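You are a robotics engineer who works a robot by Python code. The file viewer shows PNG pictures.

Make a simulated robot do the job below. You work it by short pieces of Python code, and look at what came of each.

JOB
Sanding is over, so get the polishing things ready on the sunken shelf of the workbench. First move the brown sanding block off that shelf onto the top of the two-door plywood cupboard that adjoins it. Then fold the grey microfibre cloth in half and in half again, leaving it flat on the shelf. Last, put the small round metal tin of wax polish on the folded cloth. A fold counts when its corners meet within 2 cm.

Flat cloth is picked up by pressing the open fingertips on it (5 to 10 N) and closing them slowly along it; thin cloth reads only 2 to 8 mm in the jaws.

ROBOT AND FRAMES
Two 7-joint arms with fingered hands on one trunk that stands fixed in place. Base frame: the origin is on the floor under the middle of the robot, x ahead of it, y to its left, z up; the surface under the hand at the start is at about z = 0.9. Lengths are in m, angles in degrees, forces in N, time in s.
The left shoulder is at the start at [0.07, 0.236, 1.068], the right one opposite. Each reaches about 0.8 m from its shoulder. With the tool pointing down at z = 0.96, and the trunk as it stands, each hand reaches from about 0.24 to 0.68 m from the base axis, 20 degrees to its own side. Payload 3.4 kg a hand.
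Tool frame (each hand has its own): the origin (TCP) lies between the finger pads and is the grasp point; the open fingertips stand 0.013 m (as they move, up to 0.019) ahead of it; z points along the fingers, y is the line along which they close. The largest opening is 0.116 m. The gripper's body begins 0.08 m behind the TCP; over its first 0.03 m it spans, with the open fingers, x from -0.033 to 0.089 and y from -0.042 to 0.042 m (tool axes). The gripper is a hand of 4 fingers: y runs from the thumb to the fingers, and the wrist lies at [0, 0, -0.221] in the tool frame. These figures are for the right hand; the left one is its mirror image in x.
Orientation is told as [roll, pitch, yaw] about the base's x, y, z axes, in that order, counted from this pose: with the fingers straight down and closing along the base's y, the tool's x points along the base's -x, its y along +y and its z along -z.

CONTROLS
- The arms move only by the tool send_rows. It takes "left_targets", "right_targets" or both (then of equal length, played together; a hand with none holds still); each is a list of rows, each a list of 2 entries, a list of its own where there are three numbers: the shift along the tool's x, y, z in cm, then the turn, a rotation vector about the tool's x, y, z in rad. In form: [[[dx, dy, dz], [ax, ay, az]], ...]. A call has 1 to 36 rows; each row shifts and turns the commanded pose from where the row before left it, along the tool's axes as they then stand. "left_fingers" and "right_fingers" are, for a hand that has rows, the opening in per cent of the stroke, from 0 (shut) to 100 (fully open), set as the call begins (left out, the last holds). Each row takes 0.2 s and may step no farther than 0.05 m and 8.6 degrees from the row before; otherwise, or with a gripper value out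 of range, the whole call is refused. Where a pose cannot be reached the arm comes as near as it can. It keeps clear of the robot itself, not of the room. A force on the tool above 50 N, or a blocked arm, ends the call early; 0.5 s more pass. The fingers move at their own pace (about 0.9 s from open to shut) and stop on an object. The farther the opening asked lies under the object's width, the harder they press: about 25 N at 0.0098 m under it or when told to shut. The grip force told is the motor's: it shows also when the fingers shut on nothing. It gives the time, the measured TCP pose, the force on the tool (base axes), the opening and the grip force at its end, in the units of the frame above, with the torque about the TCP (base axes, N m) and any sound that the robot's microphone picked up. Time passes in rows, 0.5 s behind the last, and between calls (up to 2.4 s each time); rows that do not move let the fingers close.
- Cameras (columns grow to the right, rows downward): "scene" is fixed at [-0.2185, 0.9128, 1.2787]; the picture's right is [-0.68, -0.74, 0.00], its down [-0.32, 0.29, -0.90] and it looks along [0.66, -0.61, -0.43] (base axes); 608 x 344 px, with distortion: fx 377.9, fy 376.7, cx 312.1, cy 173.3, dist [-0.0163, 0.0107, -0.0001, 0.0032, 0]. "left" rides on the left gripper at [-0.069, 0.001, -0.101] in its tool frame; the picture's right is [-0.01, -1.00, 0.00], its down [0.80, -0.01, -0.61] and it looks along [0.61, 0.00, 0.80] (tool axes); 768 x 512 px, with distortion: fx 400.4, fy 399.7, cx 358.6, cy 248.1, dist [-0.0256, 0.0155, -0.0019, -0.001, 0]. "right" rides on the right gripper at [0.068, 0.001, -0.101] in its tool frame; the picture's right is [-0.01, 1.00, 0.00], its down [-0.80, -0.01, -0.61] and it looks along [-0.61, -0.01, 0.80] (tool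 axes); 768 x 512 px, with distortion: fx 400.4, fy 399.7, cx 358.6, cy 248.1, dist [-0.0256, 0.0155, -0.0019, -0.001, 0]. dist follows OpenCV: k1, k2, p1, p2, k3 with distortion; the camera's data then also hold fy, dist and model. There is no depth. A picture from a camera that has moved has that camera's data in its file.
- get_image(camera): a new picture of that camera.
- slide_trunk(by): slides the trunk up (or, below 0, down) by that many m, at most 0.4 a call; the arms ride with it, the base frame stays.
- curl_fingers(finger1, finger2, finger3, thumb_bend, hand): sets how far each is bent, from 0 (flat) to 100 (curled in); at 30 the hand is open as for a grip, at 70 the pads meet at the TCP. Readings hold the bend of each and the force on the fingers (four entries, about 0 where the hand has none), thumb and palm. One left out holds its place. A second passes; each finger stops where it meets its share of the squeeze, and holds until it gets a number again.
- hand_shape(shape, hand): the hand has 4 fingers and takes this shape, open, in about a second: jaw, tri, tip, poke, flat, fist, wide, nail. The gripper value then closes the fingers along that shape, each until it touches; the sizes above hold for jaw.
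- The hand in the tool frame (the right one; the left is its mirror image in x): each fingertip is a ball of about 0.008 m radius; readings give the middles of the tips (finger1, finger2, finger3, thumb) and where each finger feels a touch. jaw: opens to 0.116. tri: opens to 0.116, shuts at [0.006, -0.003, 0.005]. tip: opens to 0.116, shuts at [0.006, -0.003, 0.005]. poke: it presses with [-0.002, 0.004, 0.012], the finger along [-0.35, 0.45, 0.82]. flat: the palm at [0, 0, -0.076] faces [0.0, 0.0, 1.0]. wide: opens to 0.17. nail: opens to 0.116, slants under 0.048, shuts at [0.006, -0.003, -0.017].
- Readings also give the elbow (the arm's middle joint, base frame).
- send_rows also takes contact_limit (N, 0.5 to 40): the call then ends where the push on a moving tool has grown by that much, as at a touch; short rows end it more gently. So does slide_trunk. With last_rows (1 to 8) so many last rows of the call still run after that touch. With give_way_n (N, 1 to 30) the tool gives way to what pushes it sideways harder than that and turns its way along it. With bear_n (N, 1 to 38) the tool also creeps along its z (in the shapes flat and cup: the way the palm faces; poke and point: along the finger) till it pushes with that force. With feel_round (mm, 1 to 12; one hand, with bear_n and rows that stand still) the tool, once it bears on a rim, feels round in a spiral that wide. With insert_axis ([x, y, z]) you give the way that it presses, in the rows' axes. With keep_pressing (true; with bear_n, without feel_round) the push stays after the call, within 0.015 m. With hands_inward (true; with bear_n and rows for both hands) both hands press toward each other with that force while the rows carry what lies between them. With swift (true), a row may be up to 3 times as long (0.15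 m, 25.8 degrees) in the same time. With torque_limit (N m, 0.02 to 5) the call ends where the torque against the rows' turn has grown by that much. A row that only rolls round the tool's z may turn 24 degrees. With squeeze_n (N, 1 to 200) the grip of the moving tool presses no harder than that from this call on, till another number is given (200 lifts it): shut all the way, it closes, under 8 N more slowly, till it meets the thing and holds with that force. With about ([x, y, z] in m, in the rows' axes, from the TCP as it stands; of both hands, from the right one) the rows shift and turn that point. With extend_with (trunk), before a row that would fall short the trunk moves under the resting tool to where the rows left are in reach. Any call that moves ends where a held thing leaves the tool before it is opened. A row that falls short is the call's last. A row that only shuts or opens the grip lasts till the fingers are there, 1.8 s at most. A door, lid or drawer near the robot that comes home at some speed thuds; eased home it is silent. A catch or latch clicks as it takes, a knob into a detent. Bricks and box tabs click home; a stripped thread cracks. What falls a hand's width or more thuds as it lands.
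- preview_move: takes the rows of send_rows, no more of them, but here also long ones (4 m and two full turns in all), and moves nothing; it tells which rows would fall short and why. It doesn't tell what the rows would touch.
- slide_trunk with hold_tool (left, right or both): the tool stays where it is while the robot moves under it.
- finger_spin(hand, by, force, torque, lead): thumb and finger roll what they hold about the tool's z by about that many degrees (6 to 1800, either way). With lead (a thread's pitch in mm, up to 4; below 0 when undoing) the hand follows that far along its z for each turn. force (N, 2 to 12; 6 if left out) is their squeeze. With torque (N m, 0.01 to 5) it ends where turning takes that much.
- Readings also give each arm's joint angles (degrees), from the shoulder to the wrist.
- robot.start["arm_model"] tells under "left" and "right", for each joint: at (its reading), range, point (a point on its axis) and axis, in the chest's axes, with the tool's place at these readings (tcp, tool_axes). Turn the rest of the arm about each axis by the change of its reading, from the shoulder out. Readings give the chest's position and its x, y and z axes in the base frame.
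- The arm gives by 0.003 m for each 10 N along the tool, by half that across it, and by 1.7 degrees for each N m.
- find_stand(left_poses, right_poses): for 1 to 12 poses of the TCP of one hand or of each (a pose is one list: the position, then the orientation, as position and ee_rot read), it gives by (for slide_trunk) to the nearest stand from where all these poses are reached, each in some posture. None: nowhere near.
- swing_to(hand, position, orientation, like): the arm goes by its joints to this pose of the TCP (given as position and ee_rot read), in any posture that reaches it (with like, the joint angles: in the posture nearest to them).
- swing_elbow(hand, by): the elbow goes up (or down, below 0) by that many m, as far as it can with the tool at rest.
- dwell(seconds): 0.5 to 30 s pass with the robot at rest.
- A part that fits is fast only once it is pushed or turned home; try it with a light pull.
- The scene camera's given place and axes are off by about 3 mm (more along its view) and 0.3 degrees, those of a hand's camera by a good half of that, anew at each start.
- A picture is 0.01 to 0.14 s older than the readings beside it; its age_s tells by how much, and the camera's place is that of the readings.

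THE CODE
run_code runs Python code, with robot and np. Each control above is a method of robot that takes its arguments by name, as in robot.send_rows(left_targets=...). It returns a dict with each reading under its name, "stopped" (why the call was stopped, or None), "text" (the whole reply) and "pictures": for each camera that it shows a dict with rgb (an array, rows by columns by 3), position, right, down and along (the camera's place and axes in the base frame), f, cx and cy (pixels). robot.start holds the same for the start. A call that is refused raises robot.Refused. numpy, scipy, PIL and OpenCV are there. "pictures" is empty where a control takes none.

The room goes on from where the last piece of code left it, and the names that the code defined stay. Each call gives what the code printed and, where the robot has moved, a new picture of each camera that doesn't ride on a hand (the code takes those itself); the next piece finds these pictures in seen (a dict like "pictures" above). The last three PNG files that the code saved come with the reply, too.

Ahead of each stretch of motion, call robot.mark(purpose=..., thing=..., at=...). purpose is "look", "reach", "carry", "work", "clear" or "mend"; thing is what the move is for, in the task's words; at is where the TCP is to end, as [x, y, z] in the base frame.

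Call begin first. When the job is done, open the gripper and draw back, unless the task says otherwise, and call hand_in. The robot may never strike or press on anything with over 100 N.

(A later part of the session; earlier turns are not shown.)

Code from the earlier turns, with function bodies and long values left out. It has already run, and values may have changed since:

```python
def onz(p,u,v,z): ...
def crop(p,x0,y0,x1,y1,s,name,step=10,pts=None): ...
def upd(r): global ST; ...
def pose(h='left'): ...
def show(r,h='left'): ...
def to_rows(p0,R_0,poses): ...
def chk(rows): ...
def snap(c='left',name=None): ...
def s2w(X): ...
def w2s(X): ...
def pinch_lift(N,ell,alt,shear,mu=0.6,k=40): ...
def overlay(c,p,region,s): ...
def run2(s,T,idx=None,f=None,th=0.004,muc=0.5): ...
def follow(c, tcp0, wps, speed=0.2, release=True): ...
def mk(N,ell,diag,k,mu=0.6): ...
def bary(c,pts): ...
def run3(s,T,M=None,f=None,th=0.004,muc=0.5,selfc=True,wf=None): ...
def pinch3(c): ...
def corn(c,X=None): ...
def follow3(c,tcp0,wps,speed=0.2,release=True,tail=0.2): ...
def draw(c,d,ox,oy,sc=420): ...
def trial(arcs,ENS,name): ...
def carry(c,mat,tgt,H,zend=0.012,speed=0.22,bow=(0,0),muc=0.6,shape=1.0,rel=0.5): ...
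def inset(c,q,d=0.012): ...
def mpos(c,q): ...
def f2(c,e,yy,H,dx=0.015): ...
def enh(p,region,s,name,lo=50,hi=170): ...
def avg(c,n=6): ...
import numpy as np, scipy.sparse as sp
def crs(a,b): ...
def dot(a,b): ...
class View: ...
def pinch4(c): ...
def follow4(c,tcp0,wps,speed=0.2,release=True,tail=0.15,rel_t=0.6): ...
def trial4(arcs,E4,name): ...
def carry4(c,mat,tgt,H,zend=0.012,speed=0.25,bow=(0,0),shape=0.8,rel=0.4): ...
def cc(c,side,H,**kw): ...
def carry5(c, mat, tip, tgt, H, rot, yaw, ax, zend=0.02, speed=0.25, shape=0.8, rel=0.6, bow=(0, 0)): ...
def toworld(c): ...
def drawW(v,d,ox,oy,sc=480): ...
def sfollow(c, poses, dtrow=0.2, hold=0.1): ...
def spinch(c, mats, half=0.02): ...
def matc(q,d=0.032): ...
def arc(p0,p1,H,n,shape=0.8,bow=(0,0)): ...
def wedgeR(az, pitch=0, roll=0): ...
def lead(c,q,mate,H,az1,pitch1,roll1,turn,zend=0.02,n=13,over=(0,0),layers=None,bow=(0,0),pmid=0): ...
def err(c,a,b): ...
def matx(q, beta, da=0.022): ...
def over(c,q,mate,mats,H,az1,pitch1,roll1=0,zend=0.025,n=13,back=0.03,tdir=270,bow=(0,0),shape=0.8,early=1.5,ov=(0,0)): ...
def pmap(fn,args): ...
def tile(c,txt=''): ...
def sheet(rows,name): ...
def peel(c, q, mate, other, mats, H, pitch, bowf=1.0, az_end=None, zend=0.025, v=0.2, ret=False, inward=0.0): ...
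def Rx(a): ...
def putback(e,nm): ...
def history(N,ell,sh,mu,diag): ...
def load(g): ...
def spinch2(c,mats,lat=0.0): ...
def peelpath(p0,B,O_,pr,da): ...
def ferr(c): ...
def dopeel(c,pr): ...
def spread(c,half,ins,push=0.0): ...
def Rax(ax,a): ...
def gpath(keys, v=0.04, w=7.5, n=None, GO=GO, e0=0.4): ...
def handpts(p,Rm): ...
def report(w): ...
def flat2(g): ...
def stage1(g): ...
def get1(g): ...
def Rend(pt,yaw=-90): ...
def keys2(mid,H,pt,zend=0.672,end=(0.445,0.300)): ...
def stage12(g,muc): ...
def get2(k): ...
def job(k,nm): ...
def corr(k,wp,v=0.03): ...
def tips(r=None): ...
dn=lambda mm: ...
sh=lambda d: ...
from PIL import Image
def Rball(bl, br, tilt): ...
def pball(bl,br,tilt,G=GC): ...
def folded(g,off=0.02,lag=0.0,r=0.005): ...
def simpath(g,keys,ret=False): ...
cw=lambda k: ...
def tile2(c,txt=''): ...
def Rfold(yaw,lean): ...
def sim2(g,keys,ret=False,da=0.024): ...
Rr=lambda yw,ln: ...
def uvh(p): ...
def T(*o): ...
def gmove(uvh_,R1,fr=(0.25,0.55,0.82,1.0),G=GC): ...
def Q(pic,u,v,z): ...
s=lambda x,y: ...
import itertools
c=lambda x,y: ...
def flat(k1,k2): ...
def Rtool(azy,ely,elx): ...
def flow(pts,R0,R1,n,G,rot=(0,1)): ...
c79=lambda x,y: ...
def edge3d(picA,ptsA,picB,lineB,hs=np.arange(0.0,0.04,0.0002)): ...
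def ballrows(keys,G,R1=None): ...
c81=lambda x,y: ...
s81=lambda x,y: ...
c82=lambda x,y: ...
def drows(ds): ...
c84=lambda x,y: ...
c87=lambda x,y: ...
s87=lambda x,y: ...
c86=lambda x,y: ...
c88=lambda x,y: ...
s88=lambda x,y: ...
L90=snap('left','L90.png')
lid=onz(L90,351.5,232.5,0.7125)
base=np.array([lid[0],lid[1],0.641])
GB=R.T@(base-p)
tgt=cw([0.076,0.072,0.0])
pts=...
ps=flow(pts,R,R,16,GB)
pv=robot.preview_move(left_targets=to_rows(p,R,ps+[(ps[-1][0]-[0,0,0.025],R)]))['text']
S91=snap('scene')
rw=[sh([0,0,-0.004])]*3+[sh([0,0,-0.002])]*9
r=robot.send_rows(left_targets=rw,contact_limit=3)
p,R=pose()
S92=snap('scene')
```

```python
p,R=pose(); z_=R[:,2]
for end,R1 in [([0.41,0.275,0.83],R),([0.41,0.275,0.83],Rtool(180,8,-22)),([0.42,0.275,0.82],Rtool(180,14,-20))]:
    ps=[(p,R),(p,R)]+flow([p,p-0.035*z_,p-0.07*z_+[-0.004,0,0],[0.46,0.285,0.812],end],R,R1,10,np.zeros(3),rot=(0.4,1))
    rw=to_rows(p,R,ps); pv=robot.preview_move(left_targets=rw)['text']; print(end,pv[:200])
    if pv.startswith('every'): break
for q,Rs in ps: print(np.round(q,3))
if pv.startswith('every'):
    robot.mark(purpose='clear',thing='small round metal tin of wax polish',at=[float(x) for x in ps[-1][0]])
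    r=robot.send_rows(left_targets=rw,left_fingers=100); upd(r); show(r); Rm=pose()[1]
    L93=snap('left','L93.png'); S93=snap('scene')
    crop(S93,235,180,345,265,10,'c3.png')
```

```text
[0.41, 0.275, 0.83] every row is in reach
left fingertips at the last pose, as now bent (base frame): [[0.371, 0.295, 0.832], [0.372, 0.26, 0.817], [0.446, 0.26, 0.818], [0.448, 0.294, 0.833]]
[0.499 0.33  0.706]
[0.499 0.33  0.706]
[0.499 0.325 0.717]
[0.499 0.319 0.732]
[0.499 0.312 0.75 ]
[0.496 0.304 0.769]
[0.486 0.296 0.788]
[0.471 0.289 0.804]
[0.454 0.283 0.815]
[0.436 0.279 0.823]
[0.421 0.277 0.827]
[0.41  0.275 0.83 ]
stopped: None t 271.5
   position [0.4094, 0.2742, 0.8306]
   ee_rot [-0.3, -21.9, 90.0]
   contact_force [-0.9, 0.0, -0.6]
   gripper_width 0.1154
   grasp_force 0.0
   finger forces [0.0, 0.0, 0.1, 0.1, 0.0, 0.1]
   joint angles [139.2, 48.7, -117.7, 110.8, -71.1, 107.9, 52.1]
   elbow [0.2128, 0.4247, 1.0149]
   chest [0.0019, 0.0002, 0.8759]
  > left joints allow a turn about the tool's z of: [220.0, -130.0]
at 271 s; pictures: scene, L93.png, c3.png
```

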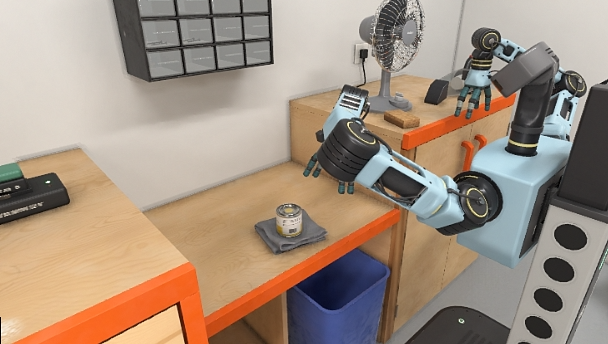

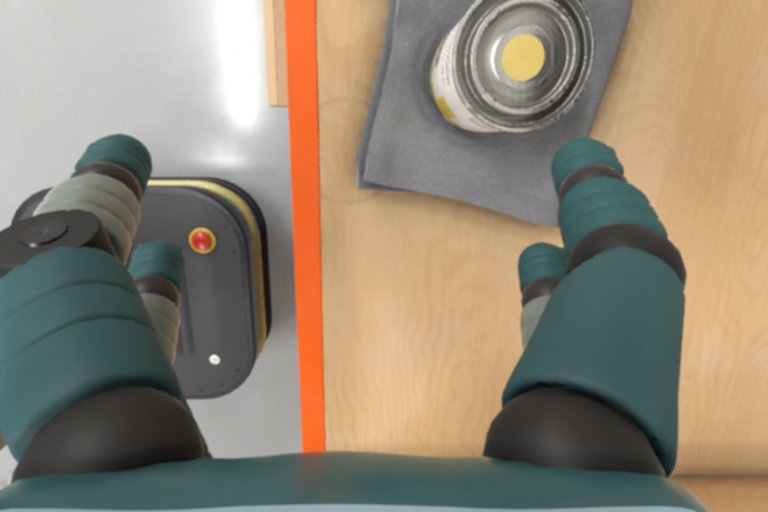

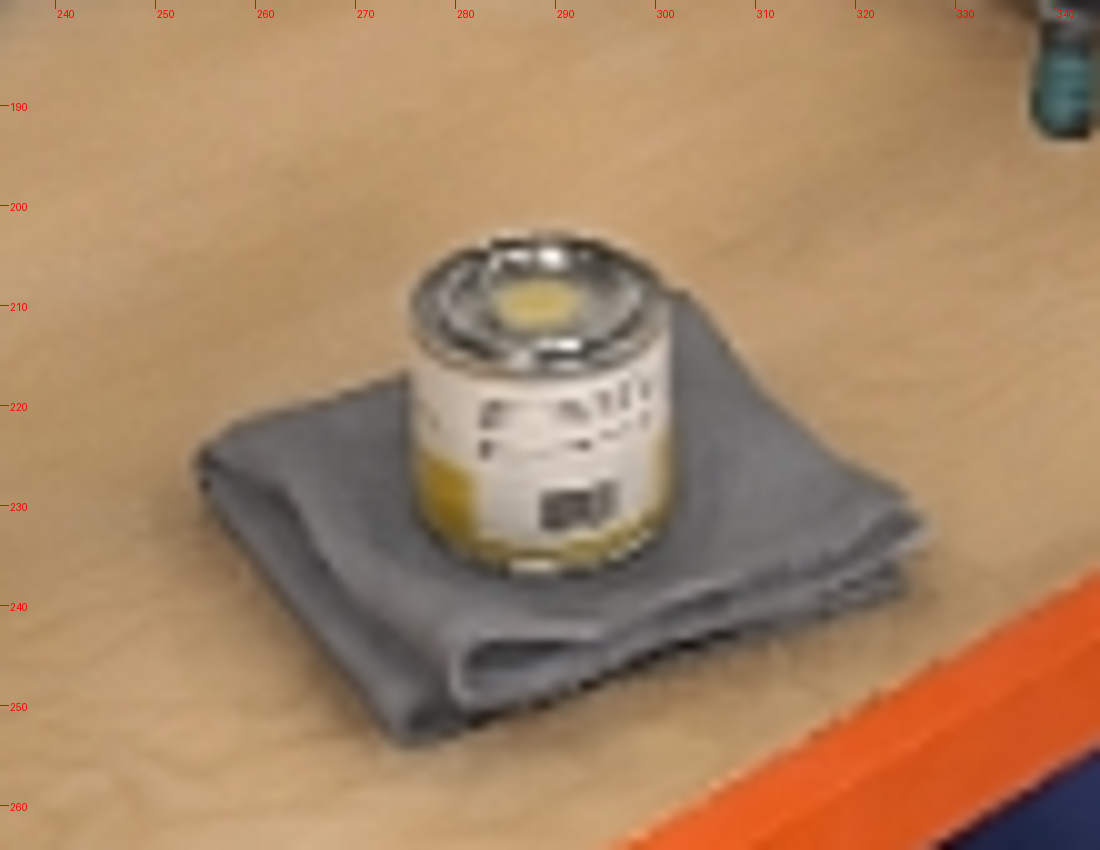

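```python
def lidc(P_,box):
    x0,y0,x1,y1=box; a=P_['rgb'][y0:y1,x0:x1].astype(float)
    m=(a[...,0]-a[...,2]>70)&(a[...,1]>150)&(a[...,0]-a[...,1]<35)
    import scipy.ndimage as ni
    l,n=ni.label(m); k=np.argmax(np.bincount(l.ravel())[1:])+1
    yy,xx=np.nonzero(l==k); return np.array([xx.mean()+x0,yy.mean()+y0]),len(xx)
a=lidc(L93,(480,15,570,100)); print(a,np.round(onz(L93,*a[0],0.728),4))
r=robot.dwell(seconds=3); upd(r)
L94=snap('left','L94.png'); S94=snap('scene')
a=lidc(L94,(470,5,580,110)); print(a,np.round(onz(L94,*a[0],0.728),4))
enh(L94,(335,140,415,205),14,'c1.png',30,190)
crop(S94,235,180,345,265,10,'c3.png')
```

```text
(array([522.8101,  57.0397]), 1511) [0.4953 0.3418 0.728 ]
(array([526.6077,  56.1325]), 1509) [0.4954 0.3413 0.728 ]
at 274 s; pictures: scene, L94.png, c1.png, c3.png
```

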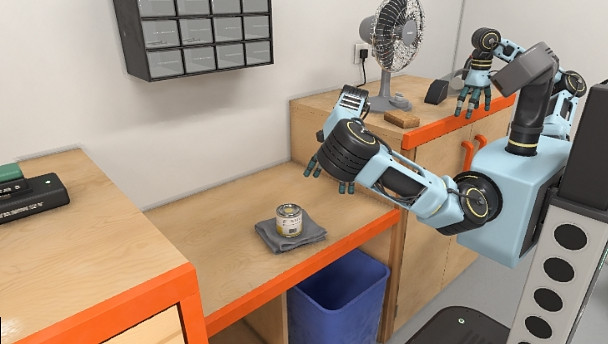

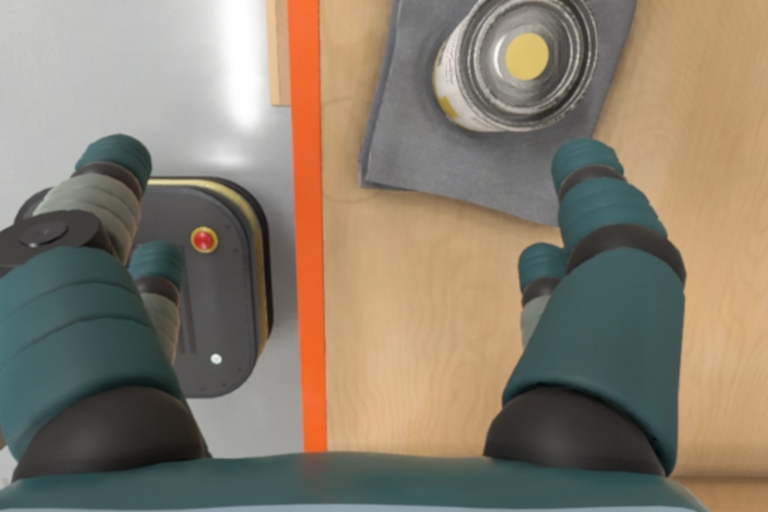

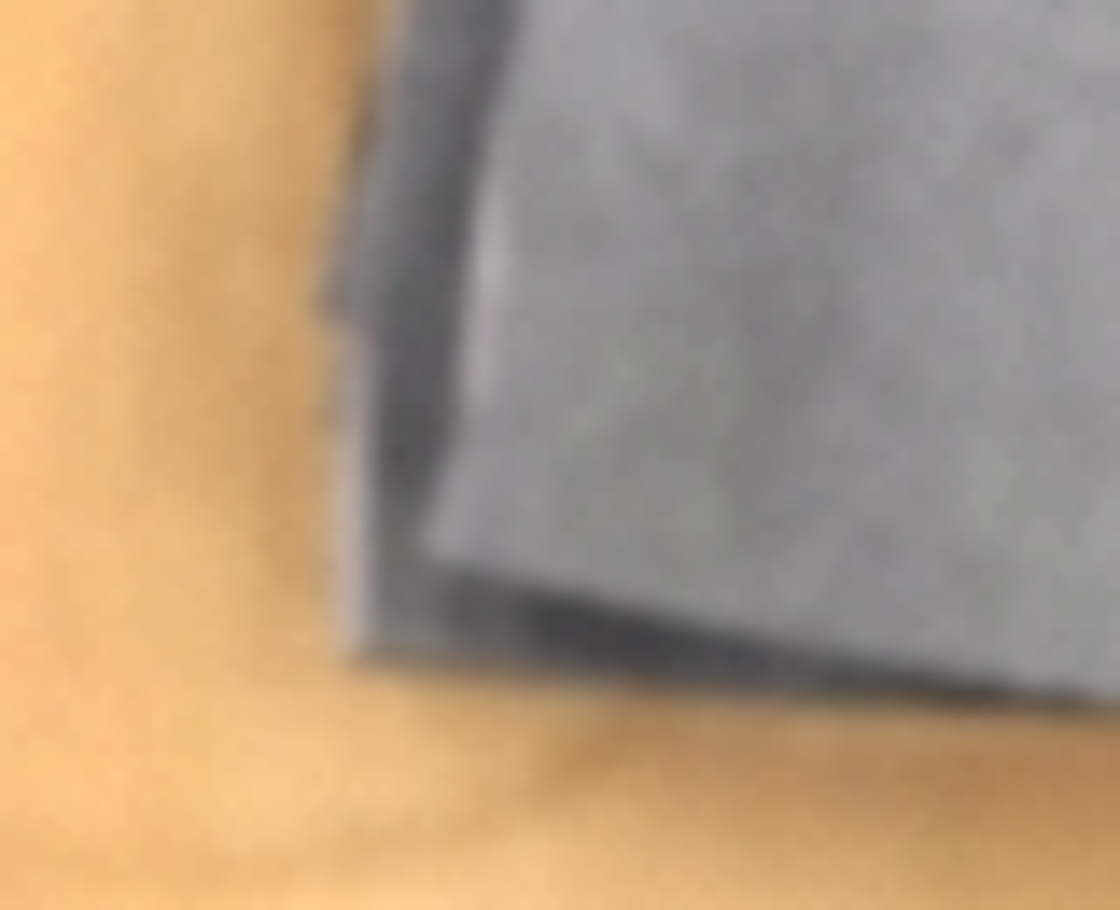

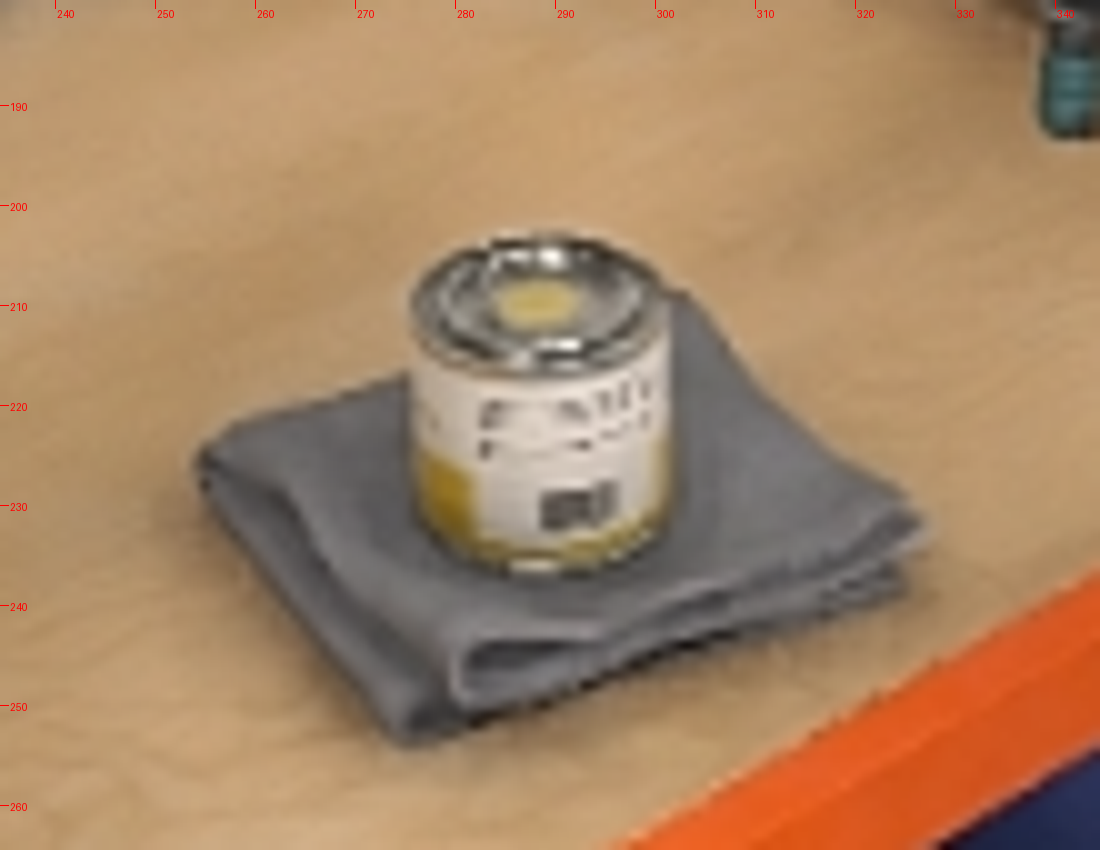

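```python
c94=lambda x,y:(335+x/14-0.5,140+y/14-0.5)
cs={'B':onz(L94,*c94(350,655),0.661),'FR':onz(L94,*c94(430,550),0.669),'A':onz(L94,*c94(322,312),0.647),'NR':onz(L94,*c94(325,420),0.643)}
for k in cs: print(k,uvh(cs[k]))
for a,b in itertools.combinations(cs,2): print(a,b,np.round(np.linalg.norm((cs[a]-cs[b])[:2]),4))
for z in (0.664,0.668): print('F',uvh(onz(S94,279.0,246.0,z)))
print('N',uvh(onz(S94,275.2,252,0.6514)))
S0=robot.start['pictures']['scene']
im=Image.new('RGB',(1216,1376)); im.paste(Image.fromarray(S0['rgb']).resize((1216,688),Image.LANCZOS),(0,0)); im.paste(Image.fromarray(S94['rgb']).resize((1216,688),Image.LANCZOS),(0,688)); im.save('c2.png')
R94=snap('right','R94.png')
```

```text
B [ 0.0033 -0.0109  0.019 ]
FR [ 0.0058 -0.0041  0.027 ]
A [-0.0016  0.0049  0.005 ]
NR [-0.0002 -0.0009  0.001 ]
B FR 0.0073
B A 0.0165
B NR 0.0106
FR A 0.0116
FR NR 0.0068
A NR 0.0059
F [0.0138 0.1444 0.022 ]
F [0.0089 0.1466 0.026 ]
N [0.0106 0.1578 0.0094]
at 274 s; pictures: c2.png, R94.png
```

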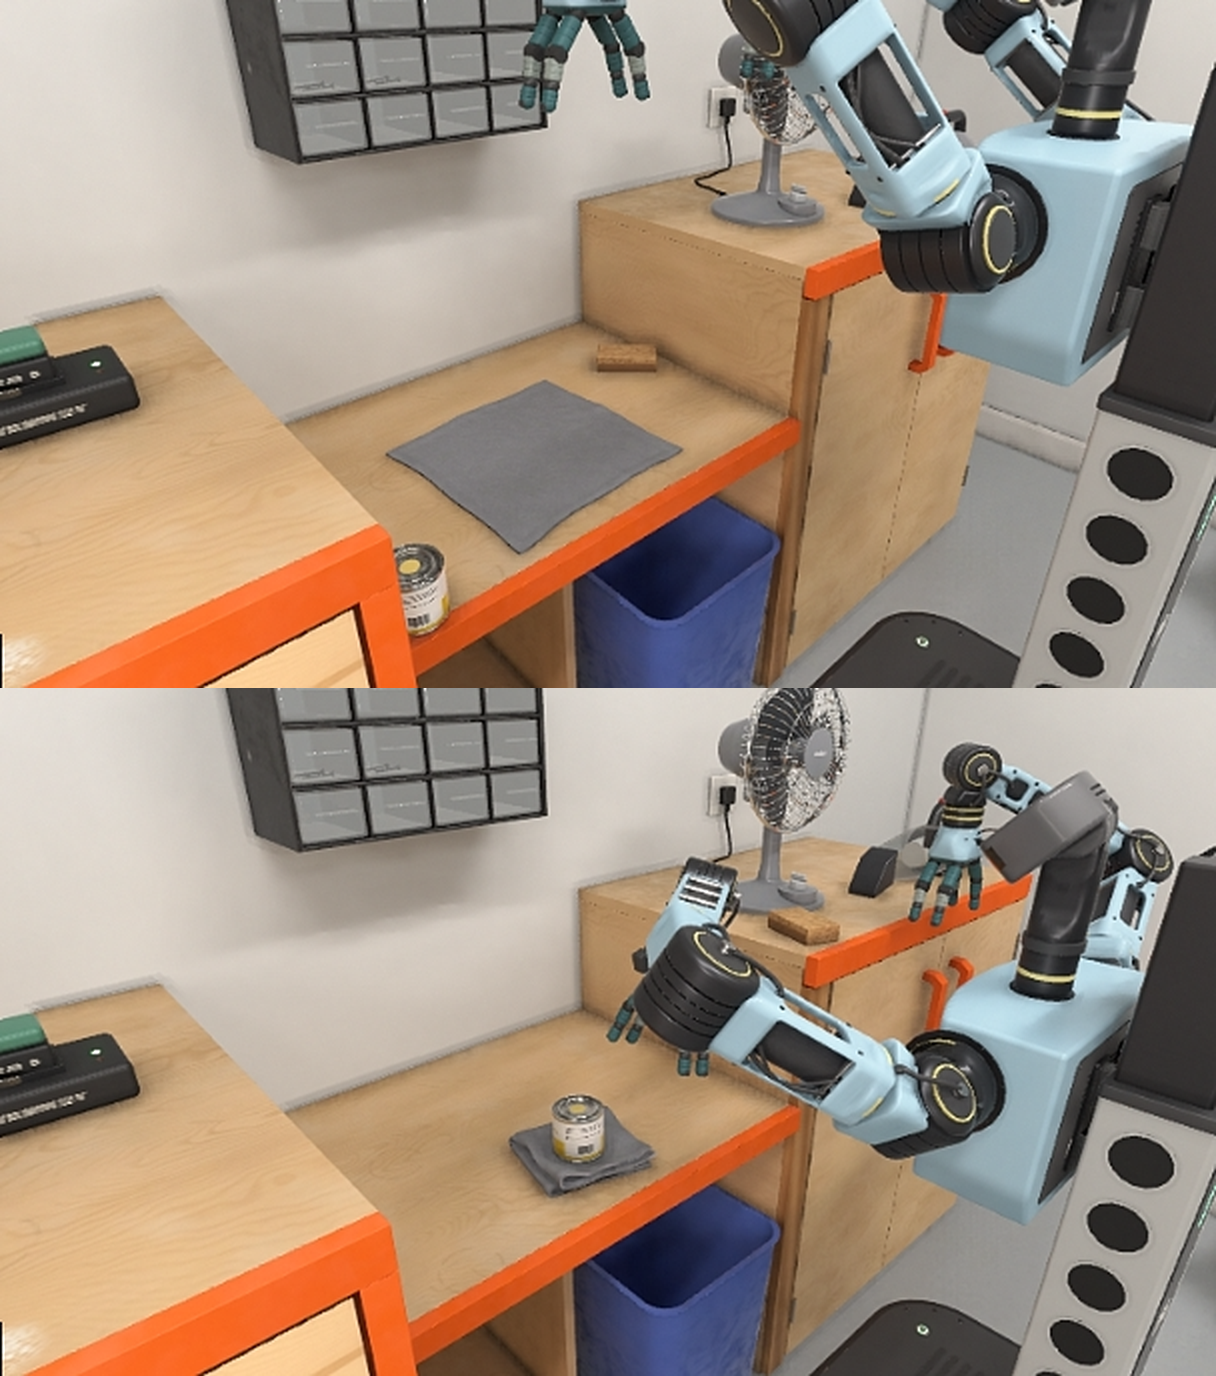

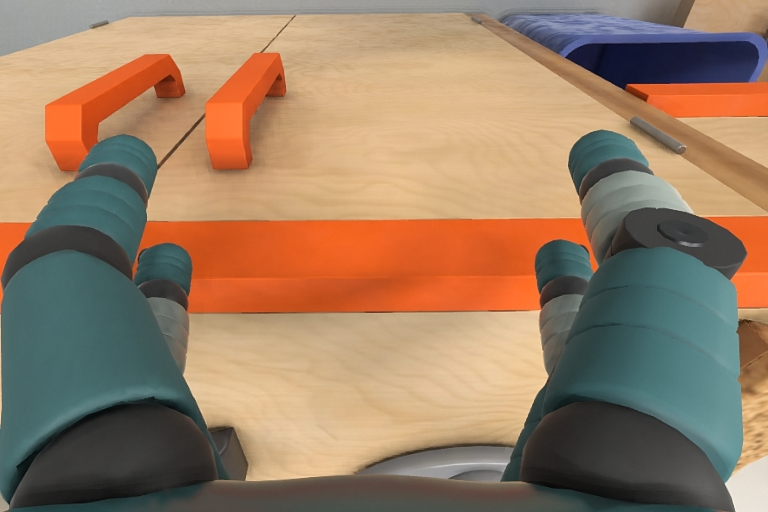

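Request:
hand_in()

```text
Handed in.
```

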